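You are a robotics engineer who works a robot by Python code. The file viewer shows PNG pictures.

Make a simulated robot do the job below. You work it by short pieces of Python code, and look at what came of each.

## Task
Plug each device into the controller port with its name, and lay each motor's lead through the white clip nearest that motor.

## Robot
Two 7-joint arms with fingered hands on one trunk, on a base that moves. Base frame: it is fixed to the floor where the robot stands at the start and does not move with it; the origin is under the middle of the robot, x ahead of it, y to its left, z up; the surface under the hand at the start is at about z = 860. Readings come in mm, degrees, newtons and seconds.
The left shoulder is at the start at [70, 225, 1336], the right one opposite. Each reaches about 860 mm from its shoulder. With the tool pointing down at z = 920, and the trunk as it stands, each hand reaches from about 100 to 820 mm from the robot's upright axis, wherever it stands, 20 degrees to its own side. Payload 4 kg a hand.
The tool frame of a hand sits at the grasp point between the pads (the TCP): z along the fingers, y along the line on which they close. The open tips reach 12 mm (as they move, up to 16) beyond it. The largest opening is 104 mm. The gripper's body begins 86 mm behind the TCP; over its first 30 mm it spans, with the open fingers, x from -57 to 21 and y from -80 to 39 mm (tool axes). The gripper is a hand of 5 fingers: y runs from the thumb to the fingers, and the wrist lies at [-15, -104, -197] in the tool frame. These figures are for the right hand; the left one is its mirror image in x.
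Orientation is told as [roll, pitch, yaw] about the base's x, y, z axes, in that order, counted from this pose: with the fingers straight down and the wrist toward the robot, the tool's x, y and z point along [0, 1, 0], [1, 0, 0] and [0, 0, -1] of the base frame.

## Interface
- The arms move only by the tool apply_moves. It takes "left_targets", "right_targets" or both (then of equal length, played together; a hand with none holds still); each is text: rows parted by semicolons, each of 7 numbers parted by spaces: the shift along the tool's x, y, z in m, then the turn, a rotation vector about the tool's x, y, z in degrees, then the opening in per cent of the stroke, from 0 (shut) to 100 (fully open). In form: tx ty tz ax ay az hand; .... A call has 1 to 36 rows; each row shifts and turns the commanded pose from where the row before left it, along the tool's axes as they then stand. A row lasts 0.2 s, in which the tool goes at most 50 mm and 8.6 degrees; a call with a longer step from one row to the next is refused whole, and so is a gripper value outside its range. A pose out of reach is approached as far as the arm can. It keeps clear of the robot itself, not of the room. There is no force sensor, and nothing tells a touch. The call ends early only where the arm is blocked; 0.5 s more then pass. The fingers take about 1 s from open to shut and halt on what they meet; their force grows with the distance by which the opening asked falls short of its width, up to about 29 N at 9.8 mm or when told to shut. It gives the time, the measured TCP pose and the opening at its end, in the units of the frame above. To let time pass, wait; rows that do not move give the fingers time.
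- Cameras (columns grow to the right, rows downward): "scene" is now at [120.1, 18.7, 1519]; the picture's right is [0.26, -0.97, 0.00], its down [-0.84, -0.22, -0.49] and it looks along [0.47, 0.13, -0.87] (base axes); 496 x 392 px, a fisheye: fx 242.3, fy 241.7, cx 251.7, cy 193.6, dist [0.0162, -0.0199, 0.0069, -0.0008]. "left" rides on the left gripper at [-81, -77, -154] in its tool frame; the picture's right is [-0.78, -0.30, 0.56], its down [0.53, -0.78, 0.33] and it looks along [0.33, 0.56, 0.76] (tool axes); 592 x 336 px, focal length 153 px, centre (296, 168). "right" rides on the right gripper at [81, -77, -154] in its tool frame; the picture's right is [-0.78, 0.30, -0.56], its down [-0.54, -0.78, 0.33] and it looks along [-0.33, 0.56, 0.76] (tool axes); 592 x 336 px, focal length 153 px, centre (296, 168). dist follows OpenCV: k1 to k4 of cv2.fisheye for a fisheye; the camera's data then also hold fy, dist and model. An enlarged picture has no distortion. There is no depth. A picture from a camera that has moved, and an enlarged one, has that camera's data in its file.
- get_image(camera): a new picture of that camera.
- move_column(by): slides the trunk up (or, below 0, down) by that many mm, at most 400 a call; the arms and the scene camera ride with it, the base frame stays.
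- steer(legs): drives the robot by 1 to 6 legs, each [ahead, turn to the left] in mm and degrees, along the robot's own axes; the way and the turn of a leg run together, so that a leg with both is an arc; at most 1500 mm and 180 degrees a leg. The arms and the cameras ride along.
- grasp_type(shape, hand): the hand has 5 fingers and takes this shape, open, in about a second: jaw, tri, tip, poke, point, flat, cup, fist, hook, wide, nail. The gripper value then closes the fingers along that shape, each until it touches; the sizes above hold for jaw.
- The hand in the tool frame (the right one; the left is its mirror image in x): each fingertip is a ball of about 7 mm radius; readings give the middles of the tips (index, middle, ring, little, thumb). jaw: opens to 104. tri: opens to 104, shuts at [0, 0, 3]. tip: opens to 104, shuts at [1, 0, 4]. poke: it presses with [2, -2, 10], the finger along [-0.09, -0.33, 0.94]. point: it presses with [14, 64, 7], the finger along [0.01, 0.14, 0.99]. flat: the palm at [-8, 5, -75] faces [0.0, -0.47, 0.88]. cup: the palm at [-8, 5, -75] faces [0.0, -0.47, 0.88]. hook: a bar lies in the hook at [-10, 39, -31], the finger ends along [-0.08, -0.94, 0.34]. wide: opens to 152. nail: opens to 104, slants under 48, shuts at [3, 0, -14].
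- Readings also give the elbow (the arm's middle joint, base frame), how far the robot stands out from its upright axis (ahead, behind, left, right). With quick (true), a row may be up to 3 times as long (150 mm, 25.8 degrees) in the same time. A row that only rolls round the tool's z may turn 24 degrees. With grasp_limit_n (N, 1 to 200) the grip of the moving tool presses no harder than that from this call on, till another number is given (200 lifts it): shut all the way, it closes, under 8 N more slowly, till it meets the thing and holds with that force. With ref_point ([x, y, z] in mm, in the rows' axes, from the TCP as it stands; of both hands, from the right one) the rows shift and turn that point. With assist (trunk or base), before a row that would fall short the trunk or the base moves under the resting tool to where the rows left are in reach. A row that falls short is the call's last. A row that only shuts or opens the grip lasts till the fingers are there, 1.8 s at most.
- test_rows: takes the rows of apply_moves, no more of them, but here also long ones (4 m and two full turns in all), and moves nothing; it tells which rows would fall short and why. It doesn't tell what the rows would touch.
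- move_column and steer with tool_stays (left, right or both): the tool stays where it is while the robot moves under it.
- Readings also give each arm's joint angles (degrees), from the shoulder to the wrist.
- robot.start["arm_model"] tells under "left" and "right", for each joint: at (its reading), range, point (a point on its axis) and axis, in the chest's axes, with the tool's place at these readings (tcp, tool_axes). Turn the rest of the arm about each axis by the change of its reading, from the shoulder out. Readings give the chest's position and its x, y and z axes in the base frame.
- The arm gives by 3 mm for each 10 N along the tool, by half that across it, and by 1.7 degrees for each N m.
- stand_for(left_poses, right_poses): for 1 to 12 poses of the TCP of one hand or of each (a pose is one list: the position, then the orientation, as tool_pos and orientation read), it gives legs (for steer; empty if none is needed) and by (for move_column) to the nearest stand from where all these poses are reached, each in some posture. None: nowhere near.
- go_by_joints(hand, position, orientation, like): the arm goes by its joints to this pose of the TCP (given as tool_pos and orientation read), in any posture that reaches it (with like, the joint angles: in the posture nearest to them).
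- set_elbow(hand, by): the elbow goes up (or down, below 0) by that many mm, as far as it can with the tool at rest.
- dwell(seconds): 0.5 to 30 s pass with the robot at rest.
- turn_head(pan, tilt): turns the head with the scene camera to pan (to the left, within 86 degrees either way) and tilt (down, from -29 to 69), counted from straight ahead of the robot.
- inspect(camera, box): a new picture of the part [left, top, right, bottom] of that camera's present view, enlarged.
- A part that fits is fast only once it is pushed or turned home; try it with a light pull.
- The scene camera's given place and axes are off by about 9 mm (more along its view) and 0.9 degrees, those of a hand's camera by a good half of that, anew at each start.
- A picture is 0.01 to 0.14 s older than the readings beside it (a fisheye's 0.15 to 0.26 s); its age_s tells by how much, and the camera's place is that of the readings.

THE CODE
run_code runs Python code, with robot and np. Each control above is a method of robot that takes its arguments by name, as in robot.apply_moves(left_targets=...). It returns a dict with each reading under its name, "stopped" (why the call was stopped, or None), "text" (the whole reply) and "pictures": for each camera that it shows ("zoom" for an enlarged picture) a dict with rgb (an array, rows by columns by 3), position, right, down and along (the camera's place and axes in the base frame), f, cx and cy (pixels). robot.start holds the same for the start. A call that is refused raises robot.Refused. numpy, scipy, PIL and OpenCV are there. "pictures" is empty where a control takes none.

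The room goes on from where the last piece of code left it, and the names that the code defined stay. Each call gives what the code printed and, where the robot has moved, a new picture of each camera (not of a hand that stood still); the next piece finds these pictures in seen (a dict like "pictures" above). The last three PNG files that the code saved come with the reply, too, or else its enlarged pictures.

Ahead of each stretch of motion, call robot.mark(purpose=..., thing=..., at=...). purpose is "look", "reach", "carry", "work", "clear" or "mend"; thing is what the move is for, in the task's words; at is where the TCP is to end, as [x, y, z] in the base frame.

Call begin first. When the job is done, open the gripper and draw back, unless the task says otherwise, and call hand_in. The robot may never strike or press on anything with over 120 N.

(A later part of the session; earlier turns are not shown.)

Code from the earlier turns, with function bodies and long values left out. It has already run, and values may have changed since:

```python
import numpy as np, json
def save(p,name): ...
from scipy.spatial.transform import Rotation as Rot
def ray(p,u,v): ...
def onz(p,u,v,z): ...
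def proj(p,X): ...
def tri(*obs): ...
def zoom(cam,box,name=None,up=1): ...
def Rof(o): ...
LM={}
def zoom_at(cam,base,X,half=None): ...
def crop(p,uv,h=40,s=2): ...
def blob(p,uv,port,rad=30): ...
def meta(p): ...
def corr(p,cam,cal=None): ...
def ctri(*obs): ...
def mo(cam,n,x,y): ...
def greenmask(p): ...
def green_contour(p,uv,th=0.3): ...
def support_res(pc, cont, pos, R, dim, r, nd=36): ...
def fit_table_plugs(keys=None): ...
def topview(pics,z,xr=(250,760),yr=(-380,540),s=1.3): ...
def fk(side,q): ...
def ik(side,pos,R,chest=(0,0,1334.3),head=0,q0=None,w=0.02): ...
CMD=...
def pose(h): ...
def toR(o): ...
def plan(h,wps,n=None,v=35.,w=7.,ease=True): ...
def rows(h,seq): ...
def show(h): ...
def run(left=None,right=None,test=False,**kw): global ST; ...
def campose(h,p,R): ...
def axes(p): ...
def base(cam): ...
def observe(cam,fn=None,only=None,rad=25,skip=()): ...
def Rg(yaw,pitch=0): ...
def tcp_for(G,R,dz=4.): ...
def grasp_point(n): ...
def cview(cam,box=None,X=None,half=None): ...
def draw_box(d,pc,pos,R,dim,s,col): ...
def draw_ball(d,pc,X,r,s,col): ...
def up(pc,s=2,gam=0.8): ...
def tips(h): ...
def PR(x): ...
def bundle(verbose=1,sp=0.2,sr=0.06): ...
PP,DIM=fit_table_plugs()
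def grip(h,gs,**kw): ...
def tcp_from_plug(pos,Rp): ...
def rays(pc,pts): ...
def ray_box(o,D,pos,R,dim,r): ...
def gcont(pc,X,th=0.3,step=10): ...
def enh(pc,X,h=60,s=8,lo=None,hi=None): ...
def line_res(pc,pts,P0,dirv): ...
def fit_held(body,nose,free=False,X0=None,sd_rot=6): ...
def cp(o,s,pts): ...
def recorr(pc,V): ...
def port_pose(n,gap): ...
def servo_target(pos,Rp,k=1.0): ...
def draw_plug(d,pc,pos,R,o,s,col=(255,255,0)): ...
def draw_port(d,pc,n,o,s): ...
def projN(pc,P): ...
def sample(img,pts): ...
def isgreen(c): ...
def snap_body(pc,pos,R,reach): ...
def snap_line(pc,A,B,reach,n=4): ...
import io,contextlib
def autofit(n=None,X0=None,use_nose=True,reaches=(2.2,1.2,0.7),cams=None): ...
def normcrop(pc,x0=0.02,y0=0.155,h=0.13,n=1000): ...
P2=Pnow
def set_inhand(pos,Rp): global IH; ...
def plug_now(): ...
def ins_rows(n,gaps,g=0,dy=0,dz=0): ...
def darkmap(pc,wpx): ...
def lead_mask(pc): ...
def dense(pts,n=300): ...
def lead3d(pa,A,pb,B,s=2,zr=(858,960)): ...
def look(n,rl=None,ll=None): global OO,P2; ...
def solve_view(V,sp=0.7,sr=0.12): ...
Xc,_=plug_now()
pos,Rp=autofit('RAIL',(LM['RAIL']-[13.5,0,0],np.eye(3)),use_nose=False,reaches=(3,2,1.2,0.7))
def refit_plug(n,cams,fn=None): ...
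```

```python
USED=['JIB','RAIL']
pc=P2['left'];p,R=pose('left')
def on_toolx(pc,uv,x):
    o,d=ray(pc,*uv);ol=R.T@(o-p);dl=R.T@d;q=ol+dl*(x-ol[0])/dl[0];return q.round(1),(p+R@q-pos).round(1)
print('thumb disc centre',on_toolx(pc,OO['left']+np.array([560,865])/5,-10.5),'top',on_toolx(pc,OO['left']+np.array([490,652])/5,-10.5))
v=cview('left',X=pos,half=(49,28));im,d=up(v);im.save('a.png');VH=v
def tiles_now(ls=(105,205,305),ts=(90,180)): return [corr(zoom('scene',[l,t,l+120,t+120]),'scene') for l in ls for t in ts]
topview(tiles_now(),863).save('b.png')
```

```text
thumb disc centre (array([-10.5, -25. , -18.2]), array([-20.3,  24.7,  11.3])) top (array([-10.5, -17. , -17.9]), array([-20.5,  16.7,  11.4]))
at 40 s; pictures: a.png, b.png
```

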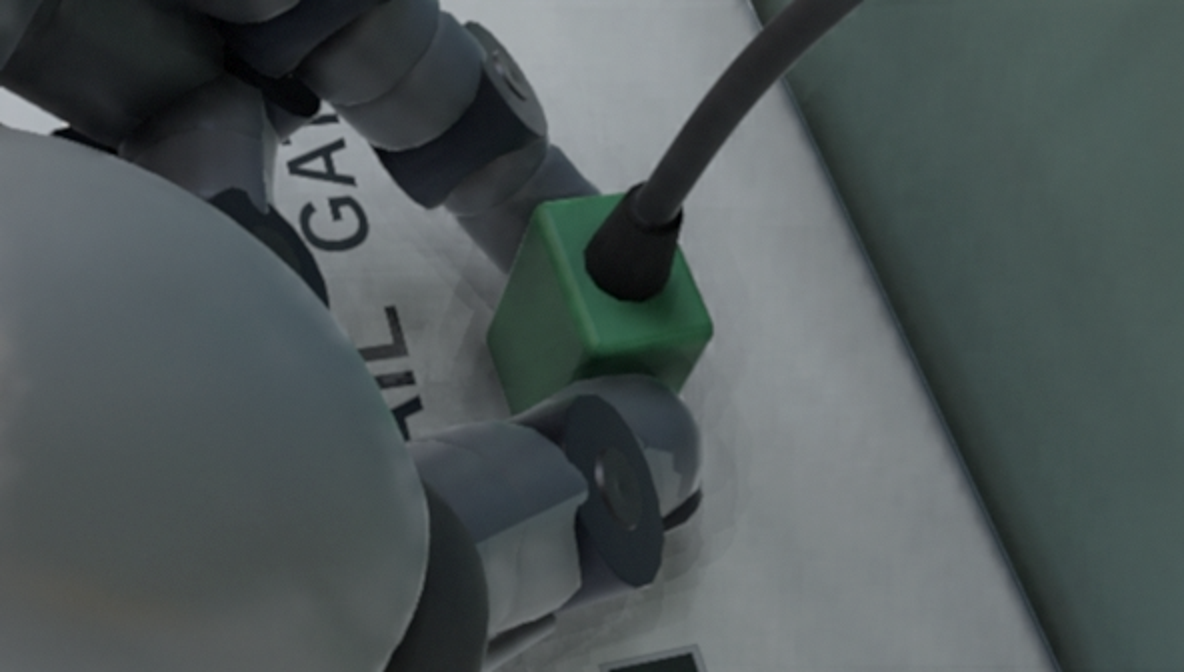

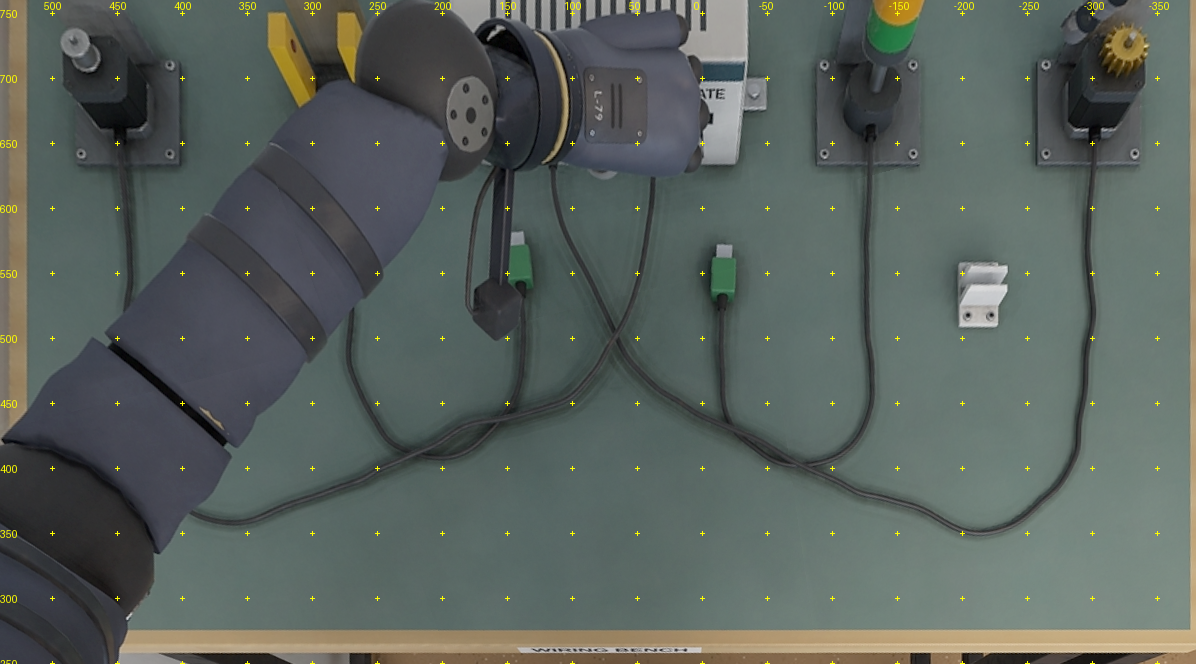

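```python
o,d=ray(VH,508/2,75/2);ol=R.T@(o-p);dl=R.T@d;q=ol+dl*(-9.5-ol[0])/dl[0];print('index DIP',q.round(1),(p+R@q-pos).round(1))
PP['GATE']=np.array([551.2,140.2,867.6,4.8,0,0]);PP['LAMP']=np.array([542.1,-15.1,867.5,-2.3,0,0])
def grasp_point(n,back=4,upz=1.3):
    x=PP[n];a=np.radians(x[3]);return x[:3]-back*np.array([np.cos(a),np.sin(a),0])+[0,0,upz]
robot.mark(purpose='clear',thing='RAIL plug',at=[600,38,935])
p,R,_=CMD['left']
run([(p+[1.5,0,0],R,26)])
G=grasp_point('GATE');R=Rg(PP['GATE'][3])
robot.mark(purpose='reach',thing='GATE plug',at=[round(float(x)) for x in tcp_for(G,R)])
run(plan('left',[(p+[-14,1,23],None,26),(tcp_for([562,105,934],R),R,26),(tcp_for(G+[-2,0,42],R),R,26),(tcp_for(G+[-1,0,14],R),R,26),(tcp_for(G,R),R,26)],v=17))
for cam,fn in (('left','a.png'),('right','b.png')):
    pc=cview(cam,X=G);im,d=up(pc)
    for t in tips('left'): draw_ball(d,pc,t,7,2,(255,0,0))
    draw_plug(d,pc,*PR(PP['GATE']),np.zeros(2),2)
    im.save(fn)
up(cview('scene',X=LM['AUX']-[30,0,0]))[0].save('c.png')
```

```text
index DIP [-9.5 21.4 -9.3] [-16.4 -22.2   6.8]
t 40.6 stopped None chest [-1.1, -1.3, 1335.8]
left pos [617.6  36.  909.3] ori [40.3, -2.1, -93.1] open 16.6 err [ 0.9 -0.1 -0.3] [-0.14 -0.25  0.13] q [35.3, 22.8, -51.3, 79.1, 60.0, -36.7, -77.4] tips [-0.9, 15.3, 4.8] [-2.2, -17.4, 3.1]
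t 44.3 stopped None chest [-0.9, -1.2, 1335.5]
left pos [545.1 140.9 871.4] ori [39.9, -0.2, -85.1] open 28.4 err [ 0.4  1.2 -0.6] [-0.21  0.08  0.1 ] q [19.9, 37.8, -46.7, 94.6, 49.6, -30.9, -65.6] tips [-0.7, 21.4, 3.6] [-1.4, -22.5, 3.2]
at 44 s; pictures: scene, left, a.png, b.png, c.png
```

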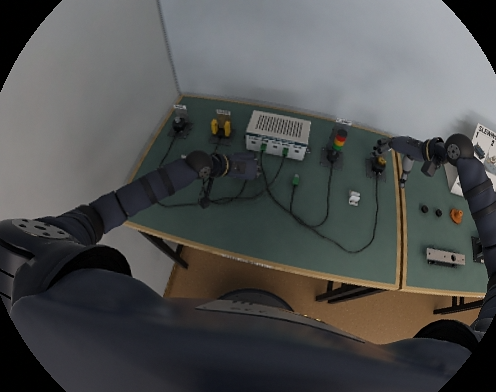

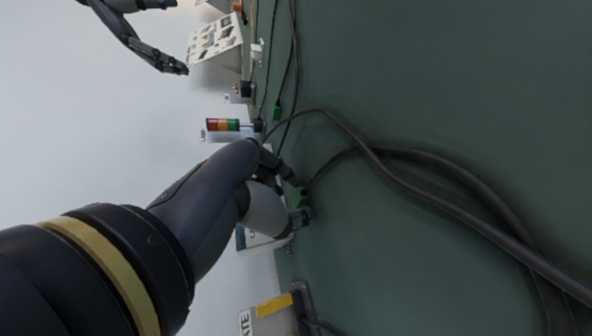

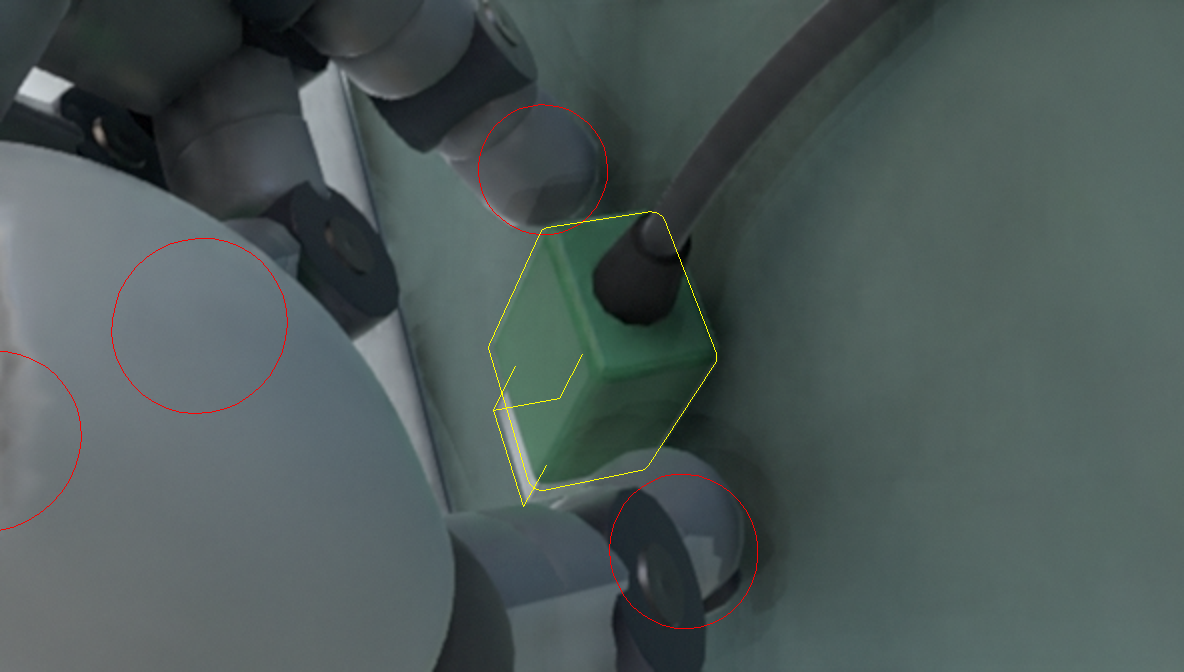

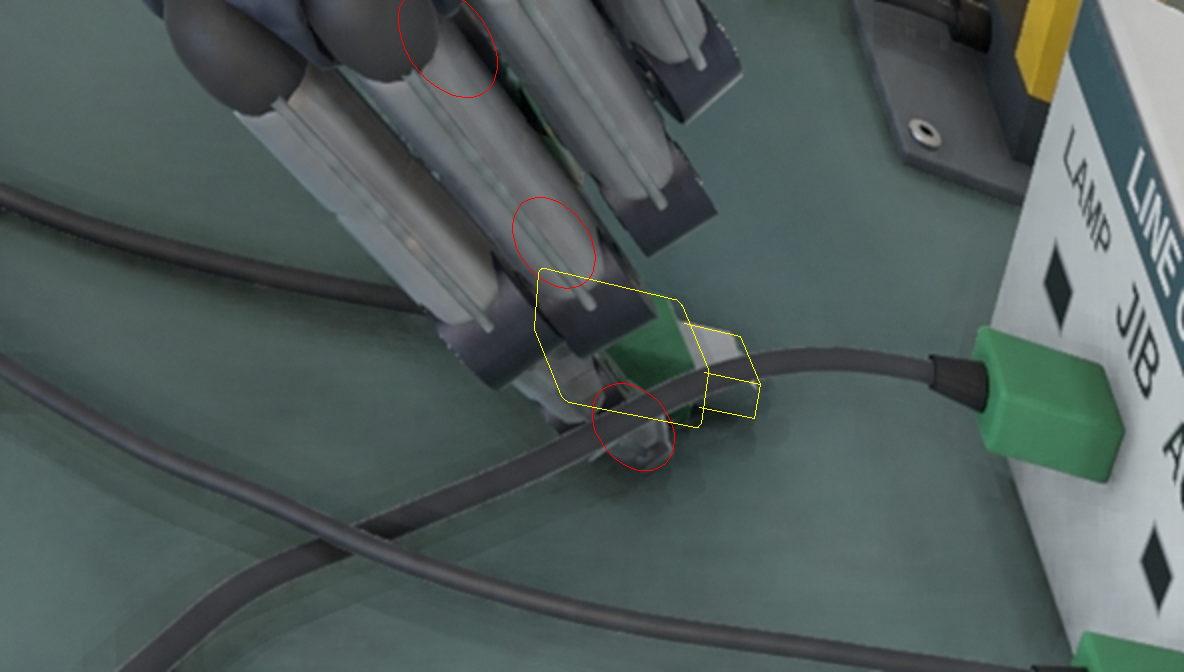

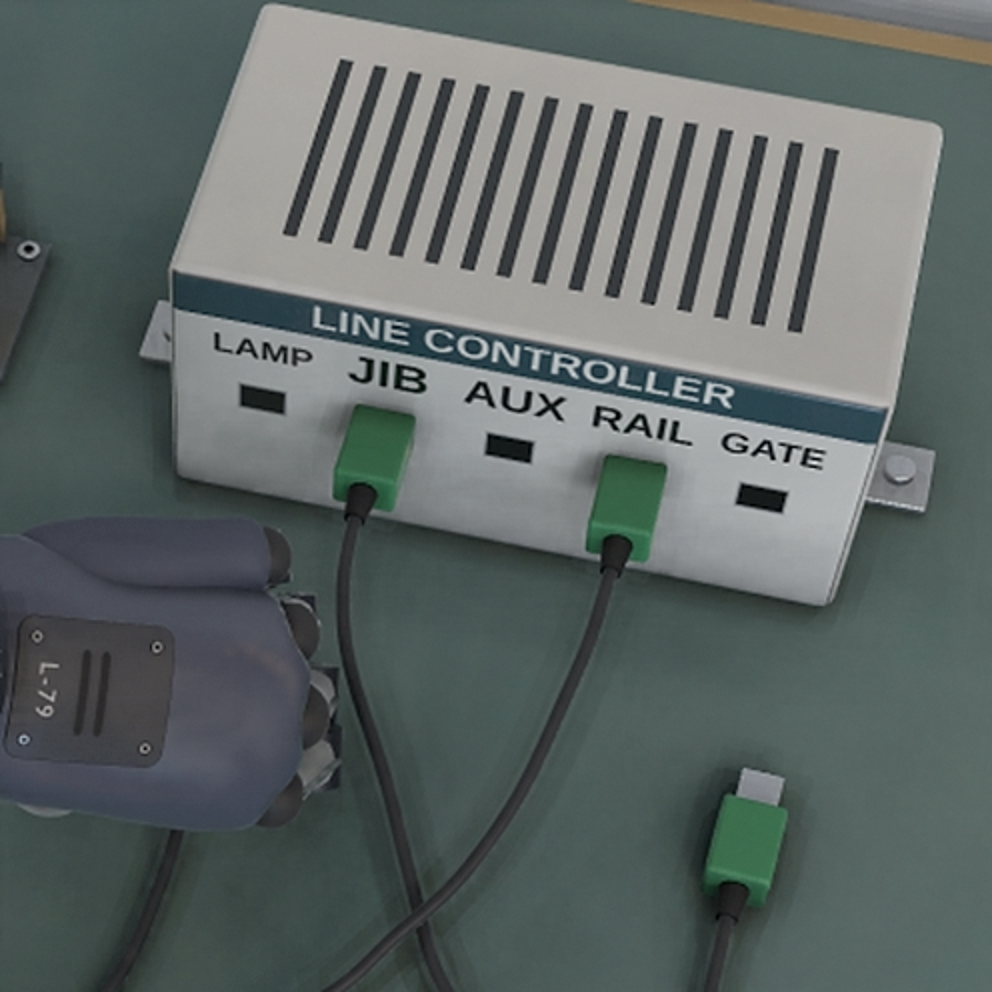

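```python
grip('left',[0],grasp_limit_n=20)
set_inhand(PP['GATE'][:3]+[-0.8,0.8,-0.5],Rot.from_euler('ZYX',[PP['GATE'][3]+1.5,0,1.5],degrees=True).as_matrix())
T,R=tcp_from_plug(port_pose('GATE',5.5),np.eye(3));print(T)
robot.mark(purpose='carry',thing='GATE plug',at=[round(float(x)) for x in T])
p0=CMD['left'][0]
run(plan('left',[(p0+[-2,2,25],None),(p0+[0,-8,58],None),([555,60,938],R),([570,4,926],R),(T+[-12,-1,1],R),(T,R)],v=17,w=3))
look('GATE',rl=['GATE','l1','l2','l3','cr1','cr2','j1'],ll=['LAMP','AUX','g2']);pos,Rp=autofit('GATE',reaches=(3,2,1.2,0.7))
up(cview('left',X=pos+[0,15,0],half=(70,40)))[0].save('c.png')
```

```text
t 45.6 stopped None chest [-1.0, -1.1, 1335.5]
left pos [545.5 141.  871.4] ori [40.0, -0.2, -85.0] open 10.0 err [ 0.8  1.3 -0.6] [-0.2  -0.02  0.2 ] q [20.0, 37.8, -46.7, 94.5, 49.6, -30.8, -65.7] tips [-0.4, 11.3, 3.3] [-0.1, -15.2, 3.8]
[596.71369846   0.30210298 910.38667716]
t 49.6 stopped None chest [-0.7, -1.3, 1336.1]
left pos [597.4   1.2 909.9] ori [40.3, -1.5, -91.7] open 9.3 err [ 0.7  0.9 -0.5] [-0.01 -0.26 -0.19] q [33.1, 19.4, -51.9, 82.8, 47.1, -38.1, -66.1] tips [-0.9, 11.6, 3.6] [-1.6, -14.6, 2.9]
right 8 ['GATE', 'l1', 'l2', 'l3', 'j1', 'cr1', 'cr2']
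  d [ 0.61 -0.34  1.66 -0.02  0.14  0.06] res [1.9 0.8 0.5 0.6 0.4 0.1 0.2]
left 8 ['AUX']
  d [ 0.46  0.05 -0.08 -0.01  0.04 -0.02] res [0.1]
pos [603.05   1.59 905.01] ypr [0.1 1.1 1.5] nose tip [628.05   1.64 904.53] sd [0.06 0.04 0.03 0.33 0.16 0.2 ] dims [25.8  18.   14.    1.45 11.8   8.1  10.7 ]
nose tip - port [-5.03  0.75 -0.98]
at 50 s; pictures: scene, left, a.png, b.png, c.png
```

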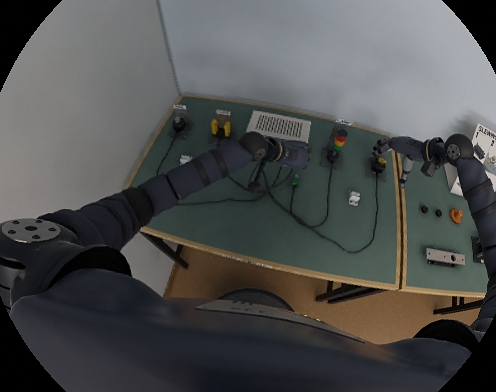

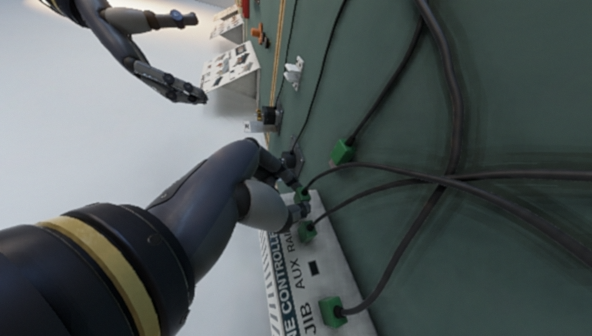

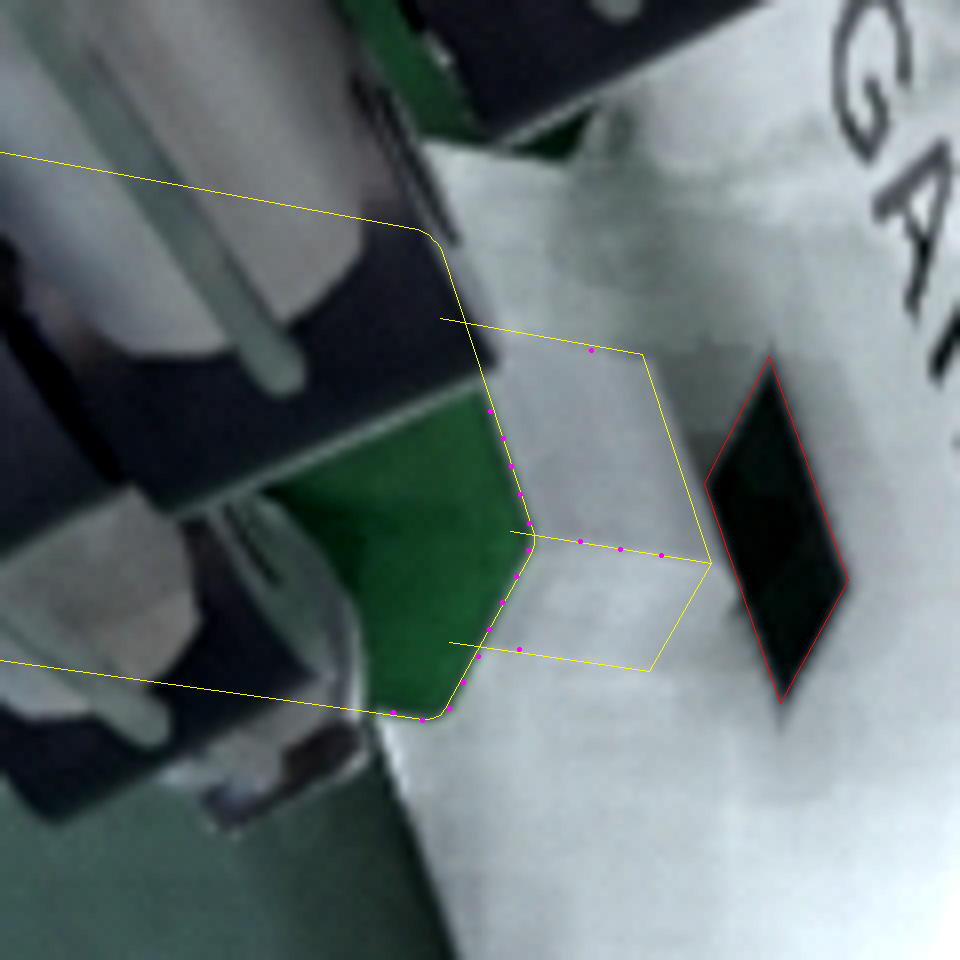

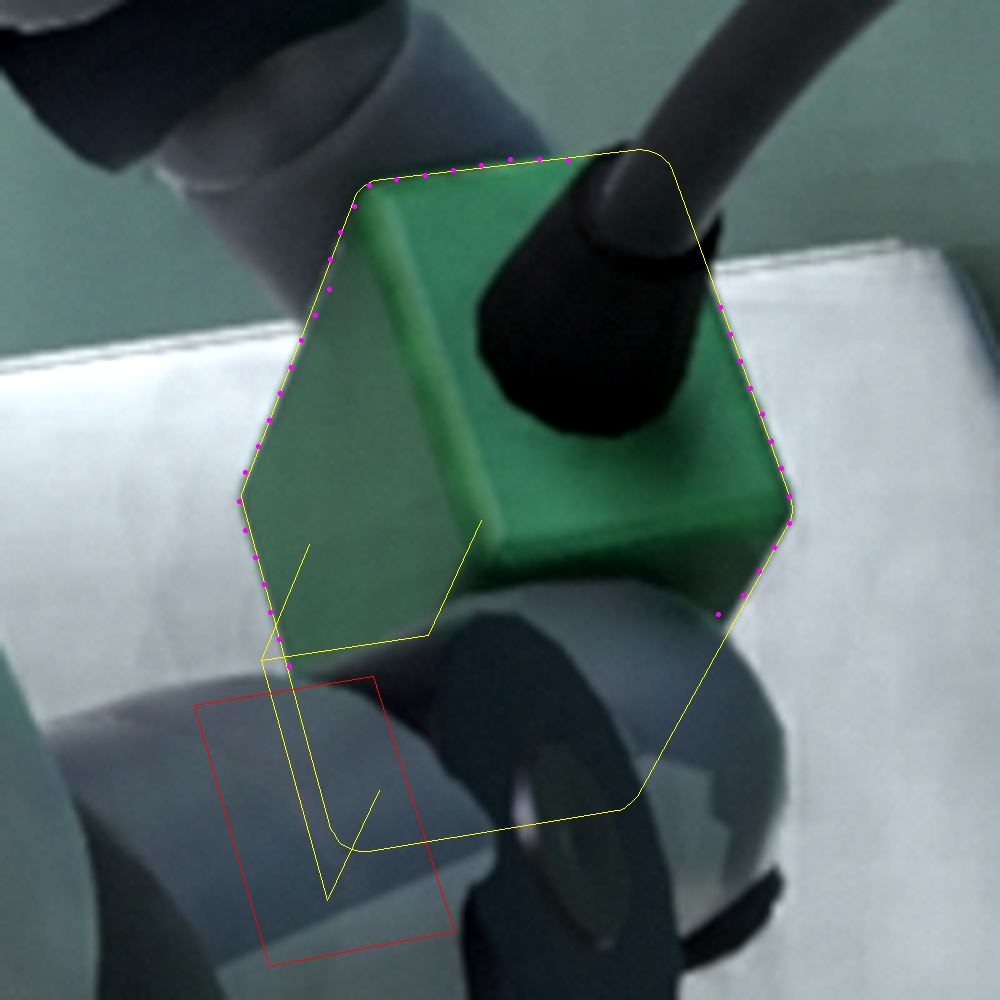

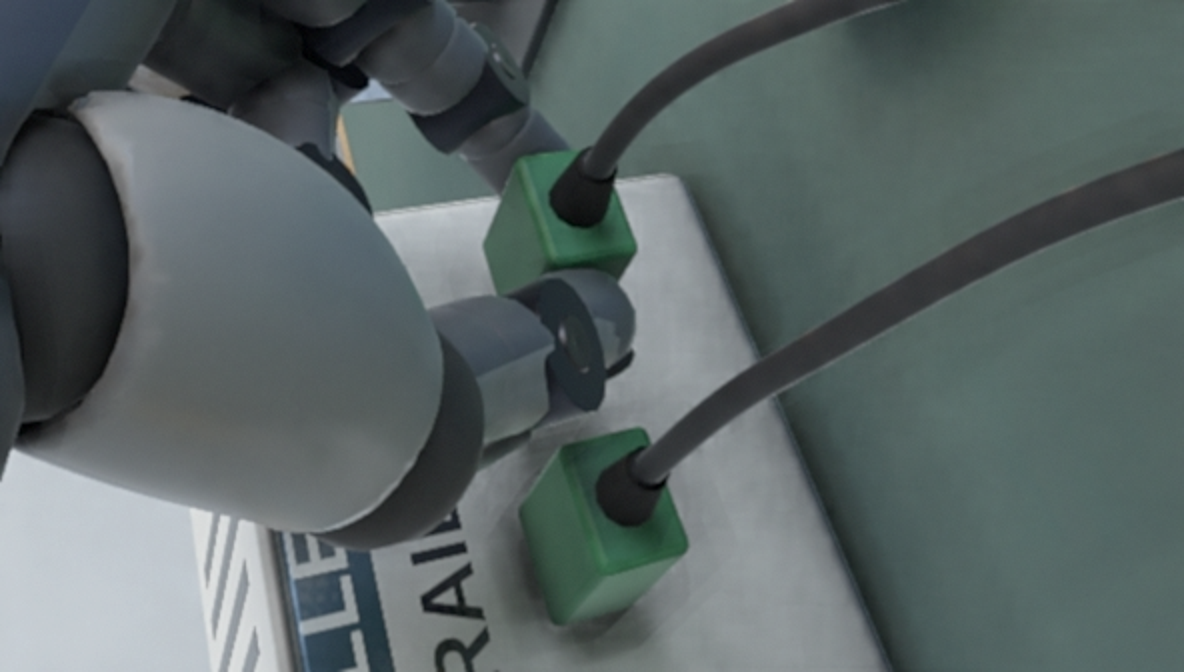

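```python
Rq=Rot.from_euler('ZYX',[1.2,1.0,0.6],degrees=True).as_matrix()
set_inhand(pos+Rp@[25,0,0]-Rq@[25,0,0],Rq)
robot.mark(purpose='work',thing='GATE plug',at=[614,0,911])
run(ins_rows('GATE',[4,2.5,1,-0.5,-2,-4,-6]))
look('GATE',rl=['l1','l2','l3','cr1','cr2','j1'],ll=['LAMP','AUX','g2']);pos,Rp=autofit('GATE',(plug_now()[0]-[1.5,0,0],np.eye(3)),use_nose=False,reaches=(3,2,1.2,0.7))
up(cview('left',X=pos+[0,15,0],half=(70,40)))[0].save('c.png')
```

```text
t 51.4 stopped None chest [-1.5, -1.1, 1336.1]
left pos [605.2  -0.4 910.1] ori [40.9, -1.8, -92.8] open 9.3 err [-2.4 -0.7 -0.7] [ 0.26  0.15 -0.08] q [34.6, 19.2, -52.6, 80.5, 50.8, -36.7, -69.5] tips [-0.9, 11.6, 3.6] [-1.6, -14.6, 2.9]
right 8 ['l1', 'l2', 'l3', 'j1', 'cr1', 'cr2']
  d [ 1.06  0.11  0.37 -0.03  0.15  0.05] res [0.5 0.2 0.5 0.2 0.2 0.2]
left 8 ['AUX']
  d [-0.52 -0.5   0.38  0.06 -0.04  0.02] res [0.2]
pos [610.76   1.71 905.38] ypr [-0.8  0.8  0.9] nose tip [635.76   1.38 905.05] sd [0.07 0.05 0.04 0.33 0.17 0.32] dims [25.8  18.   14.    1.45 11.8   8.1  10.7 ]
nose tip - port [ 2.68  0.5  -0.45]
at 51 s; pictures: scene, left, a.png, b.png, c.png
```

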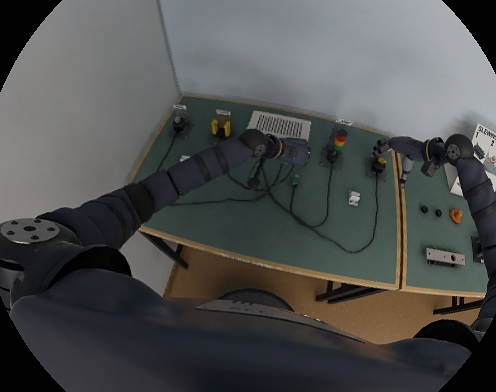

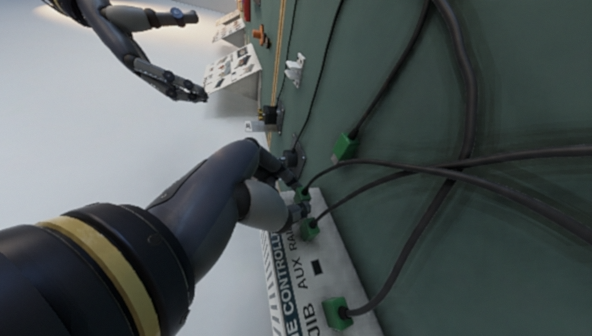

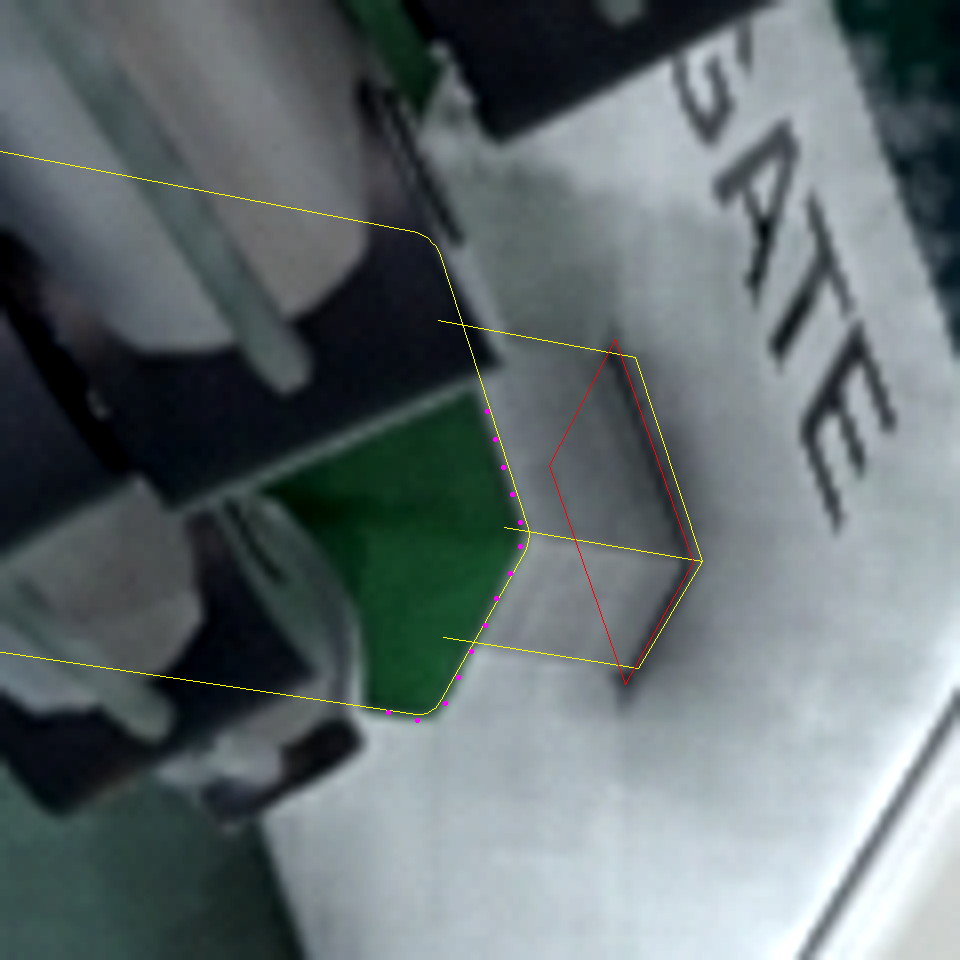

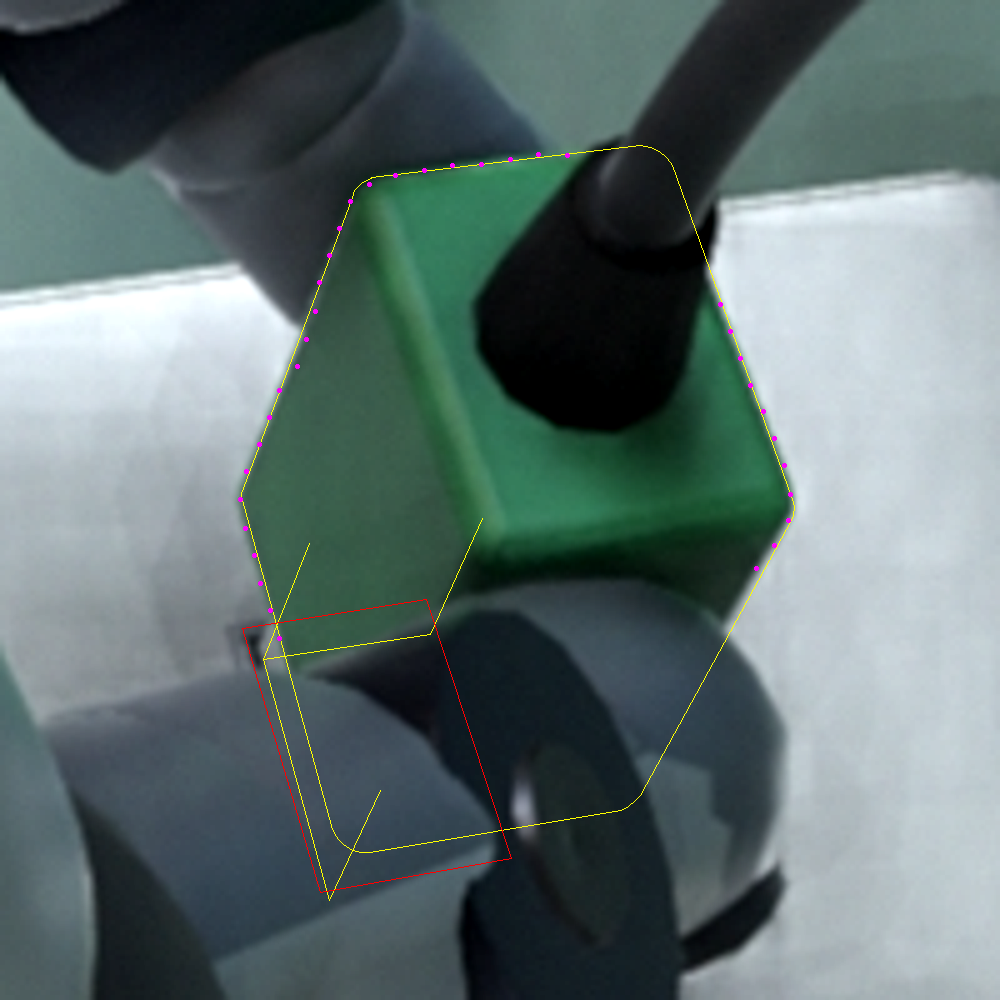

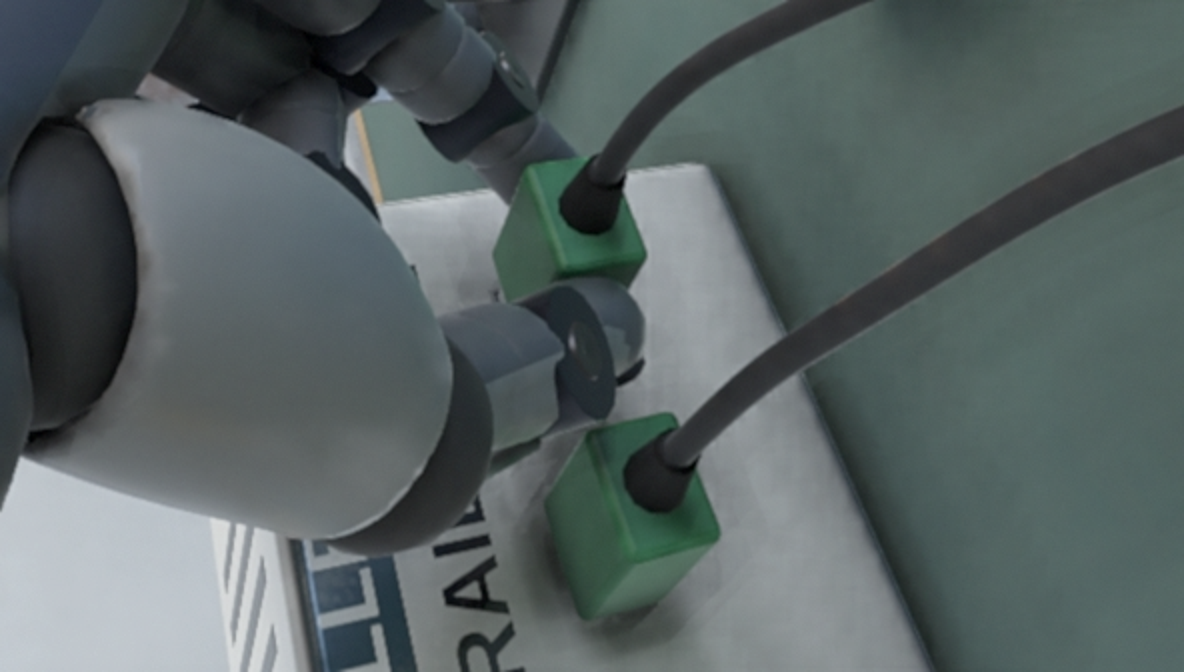

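```python
run(ins_rows('GATE',[-8,-10.5,-13,-15.5,-17.5,-19.5,-21,-22],dy=-0.3,dz=0))
look('GATE',rl=['l1','l2','l3','cr1','cr2','j1'],ll=['LAMP','AUX','g2']);pos,Rp=autofit('GATE',(LM['GATE']-[13.5,0,0],np.eye(3)),use_nose=False,reaches=(3,2,1.2,0.7))
up(cview('left',X=pos+[0,15,0],half=(70,40)))[0].save('c.png')
```

```text
t 53.2 stopped None chest [-3.9, 1.2, 1336.6]
left pos [613.3  -2.4 911.5] ori [40.8, -2.0, -93.0] open 10.1 err [-10.3  -2.4   0.7] [ 0.06  0.26 -0.28] q [36.2, 18.3, -53.2, 77.3, 53.9, -36.1, -72.2] tips [-0.9, 11.6, 3.6] [-4.2, -14.0, 2.5]
right 8 ['l1', 'l2', 'l3', 'j1', 'cr1', 'cr2']
  d [ 1.48 -0.08  1.48  0.03  0.12  0.02] res [0.6 0.2 0.6 0.3 0.4 0.6]
left 8 ['AUX']
  d [-0.86  0.    0.1   0.01 -0.06  0.04] res [0.2]
pos [616.27   0.01 905.01] ypr [ 4.  -1.1  0.2] nose tip [641.2    1.77 905.47] sd [0.07 0.05 0.04 0.36 0.18 0.34] dims [25.8  18.   14.    1.45 11.8   8.1  10.7 ]
nose tip - port [ 8.13  0.89 -0.04]
at 53 s; pictures: scene, left, a.png, b.png, c.png
```

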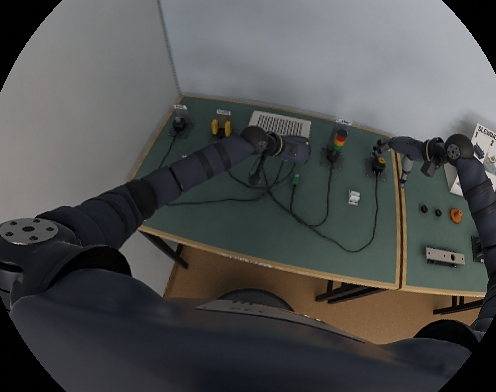

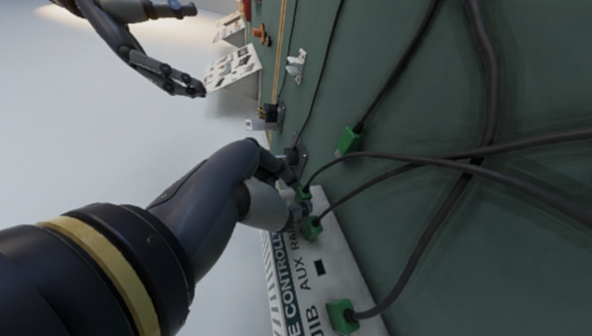

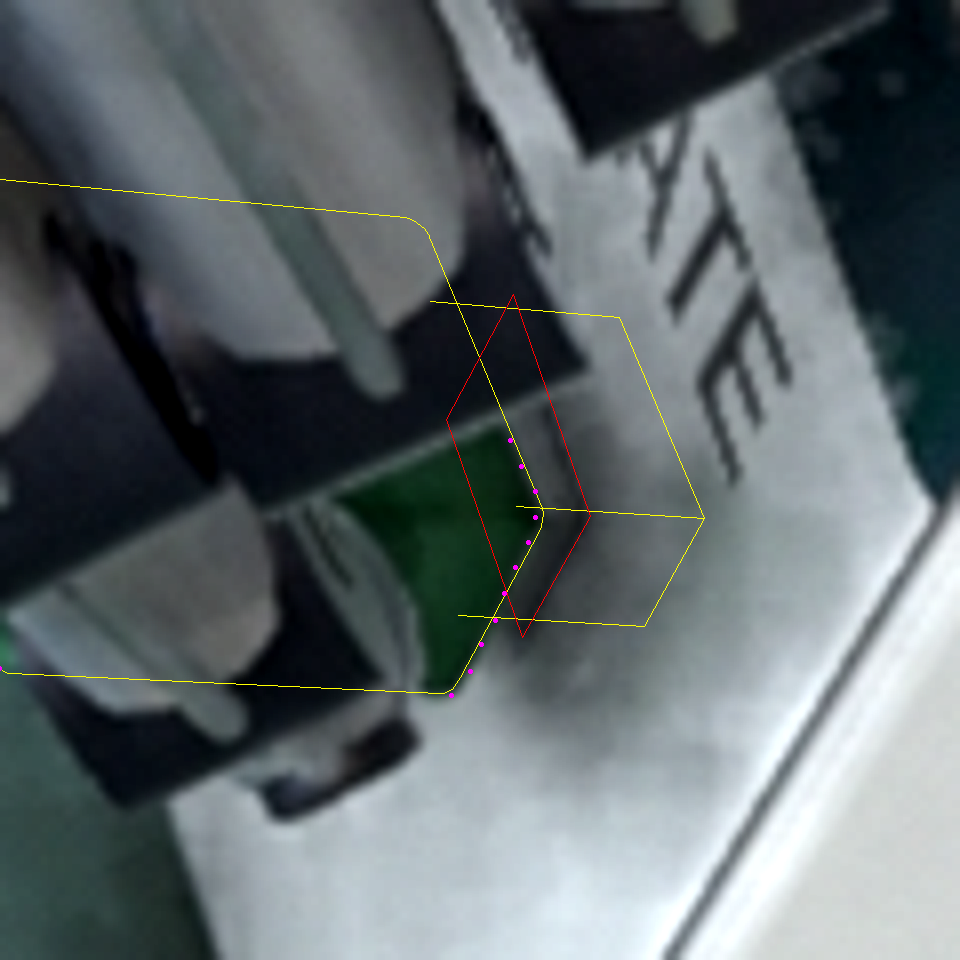

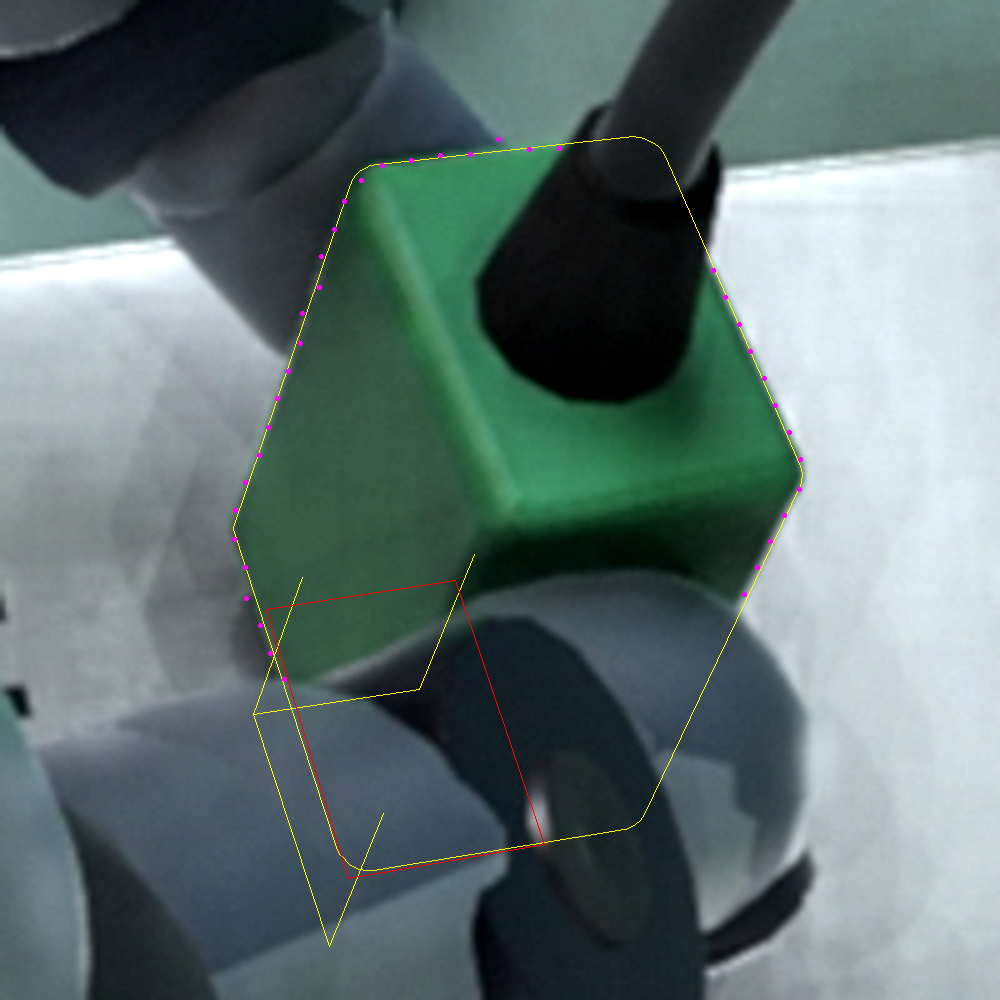

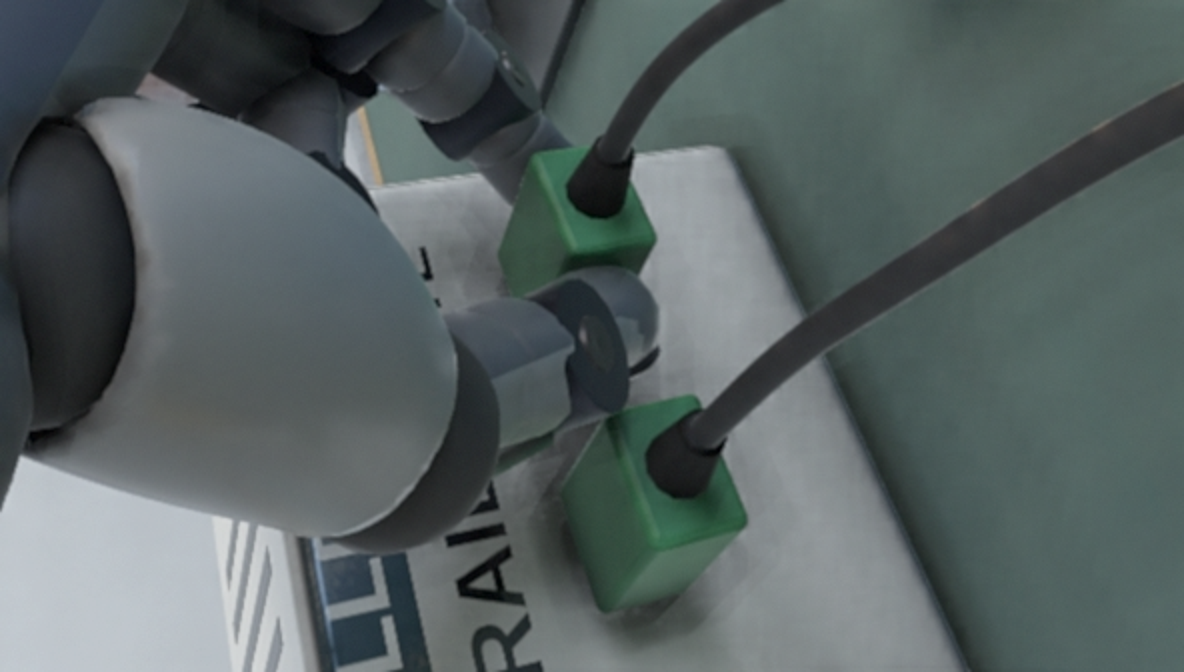

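```python
p,R=pose('left');pc=P2['left'];NB=LM['RAIL']-[12.8,0,0]
def box_sdf(P,c,h=np.array([12.9,9,7]),r=1.5):
    q=np.abs(P-c)-(h-r);return np.linalg.norm(np.maximum(q,0),axis=-1)+np.minimum(q.max(-1),0)-r
for xx in (-11,-12.5,-14):
    o,d=ray(pc,*(OO['left']+np.array([585,845])/5));ol=R.T@(o-p);dl=R.T@d;q=ol+dl*(xx-ol[0])/dl[0]
    th=np.linspace(0,2*np.pi,90);P=np.array([[q+[s,8*np.cos(t),8*np.sin(t)] for t in th] for s in np.arange(0,18,1.)]).reshape(-1,3)@R.T+p
    sd=box_sdf(P,NB);print(xx,q.round(1),(p+R@q-NB).round(1),'gap',sd.min().round(1),(P[sd.argmin()]-NB).round(1))
print([ (t-pos).round(1) for t in tips('left')])
v=cview('left',X=NB+[-12,-9,7],half=(24,14));up(v,2,0.6)[0].save('a.png')
v=cview('right',X=NB+[-12,-9,7],half=(49,28));up(v,2,0.6)[0].save('b.png')
```

```text
-11 [-11.  -25.3 -15.2] [-23.9 -12.9   9.4] gap 2.9 [-13.9  -9.3   8.7]
-12.5 [-12.5 -26.4 -18.3] [-27.  -11.5  10.8] gap 5.3 [-15.8  -9.5  10.2]
-14 [-14.  -27.6 -21.4] [-30.  -10.2  12.1] gap 7.9 [-17.3  -9.3  12.6]
[array([ -1.9, -14.2,   3.6]), array([-33.5,   4.6,  56.6]), array([-26.2,   5.7,  71.8]), array([-19.8,   6.7,  82.9]), array([-3.8, 11.5,  1.4])]
at 53 s; pictures: a.png, b.png
```

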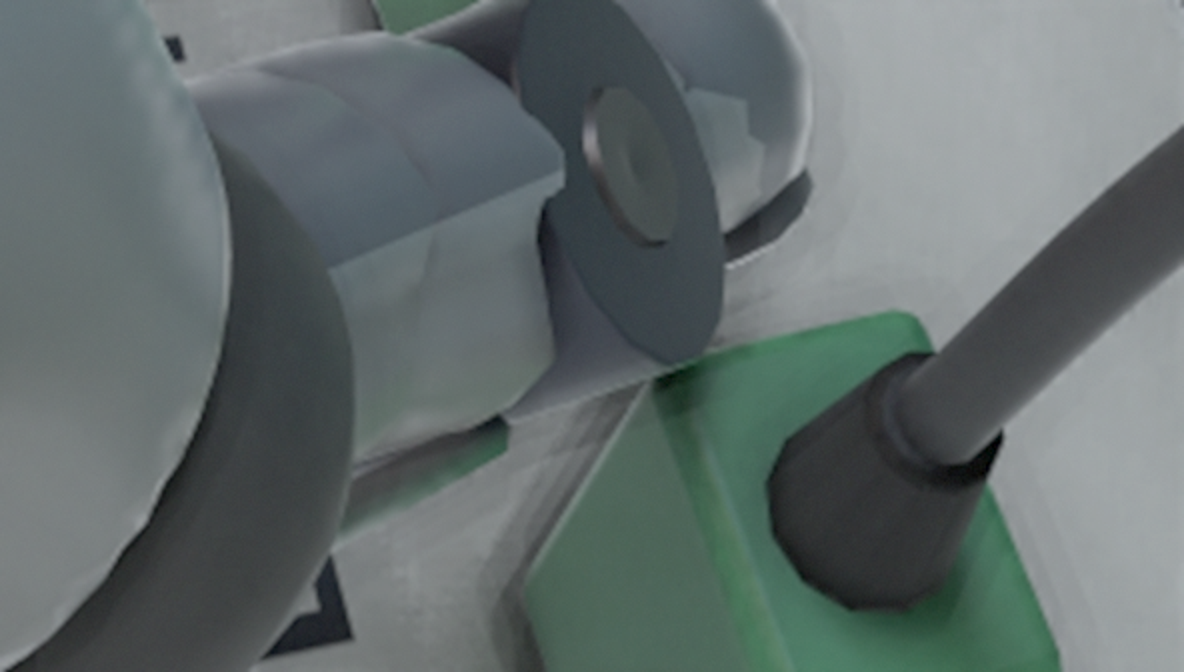

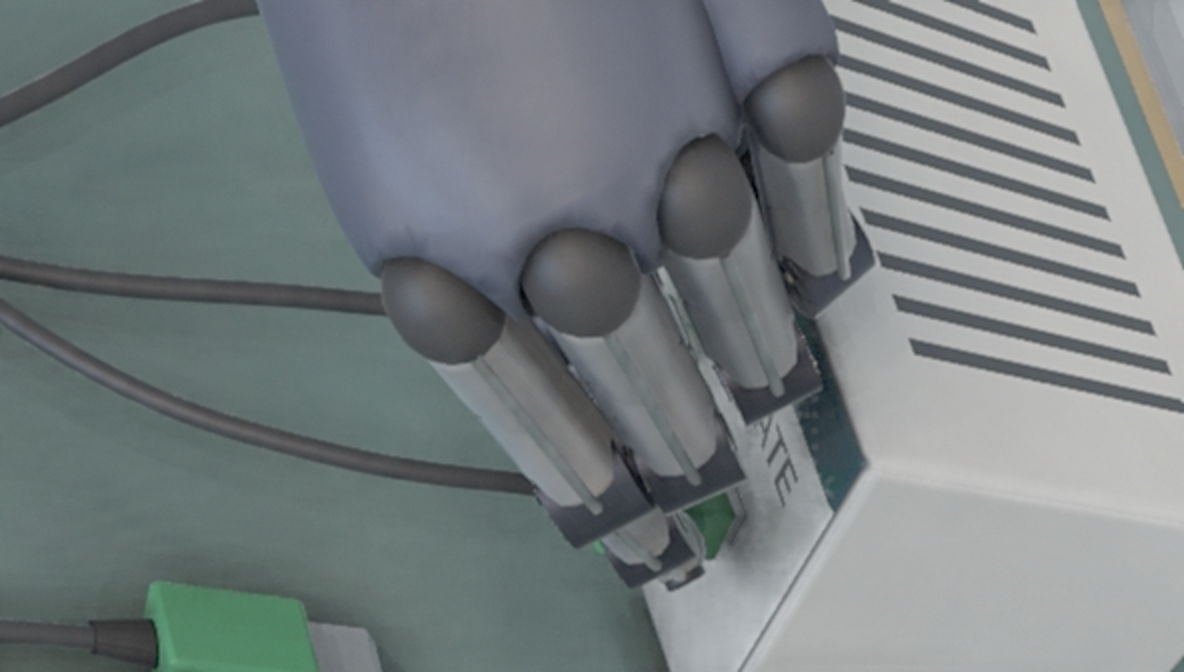

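```python
Xc,_=plug_now()
set_inhand(np.array([Xc[0],LM['GATE'][1]-0.9,LM['GATE'][2]-0.2]),Rot.from_euler('ZYX',[3.5,-0.6,-1.5],degrees=True).as_matrix())
run(ins_rows('GATE',[-21.5,-22,-23,-24,-24.5]))
look('GATE',rl=['l1','l2','l3','cr1','cr2','j1'],ll=['LAMP','AUX','g2']);pos,Rp=autofit('GATE',(LM['GATE']-[14.5,0,0],np.eye(3)),use_nose=False,reaches=(3.5,2,1.2,0.7))
v=cview('left',X=NB+[-12,-9,7],half=(36,21));up(v,2,0.6)[0].save('c.png')
```

```text
t 54.3 stopped None chest [-3.0, -0.2, 1336.6]
left pos [617.5  -0.5 911.4] ori [40.1, -0.4, -96.5] open 10.2 err [-8.7 -1.6  0.3] [ 0.25  0.18 -0.3 ] q [38.8, 18.4, -54.7, 75.0, 59.7, -38.0, -77.9] tips [-1.2, 12.5, 3.9] [-4.2, -14.0, 2.5]
right 8 ['l1', 'l2', 'l3', 'j1', 'cr1', 'cr2']
  d [ 0.17 -0.31  0.81  0.01  0.04  0.1 ] res [0.3 0.3 0.2 0.2 0.2 0.3]
left 8 ['AUX']
  d [ 0.    0.34 -0.21 -0.04  0.    0.  ] res [0.1]
pos [620.19   0.68 905.5 ] ypr [ 1.9  0.7 -1.5] nose tip [645.17   1.53 905.19] sd [0.06 0.05 0.04 0.33 0.17 0.3 ] dims [25.8  18.   14.    1.45 11.8   8.1  10.7 ]
nose tip - port [12.1   0.64 -0.32]
at 54 s; pictures: scene, left, a.png, b.png, c.png
```

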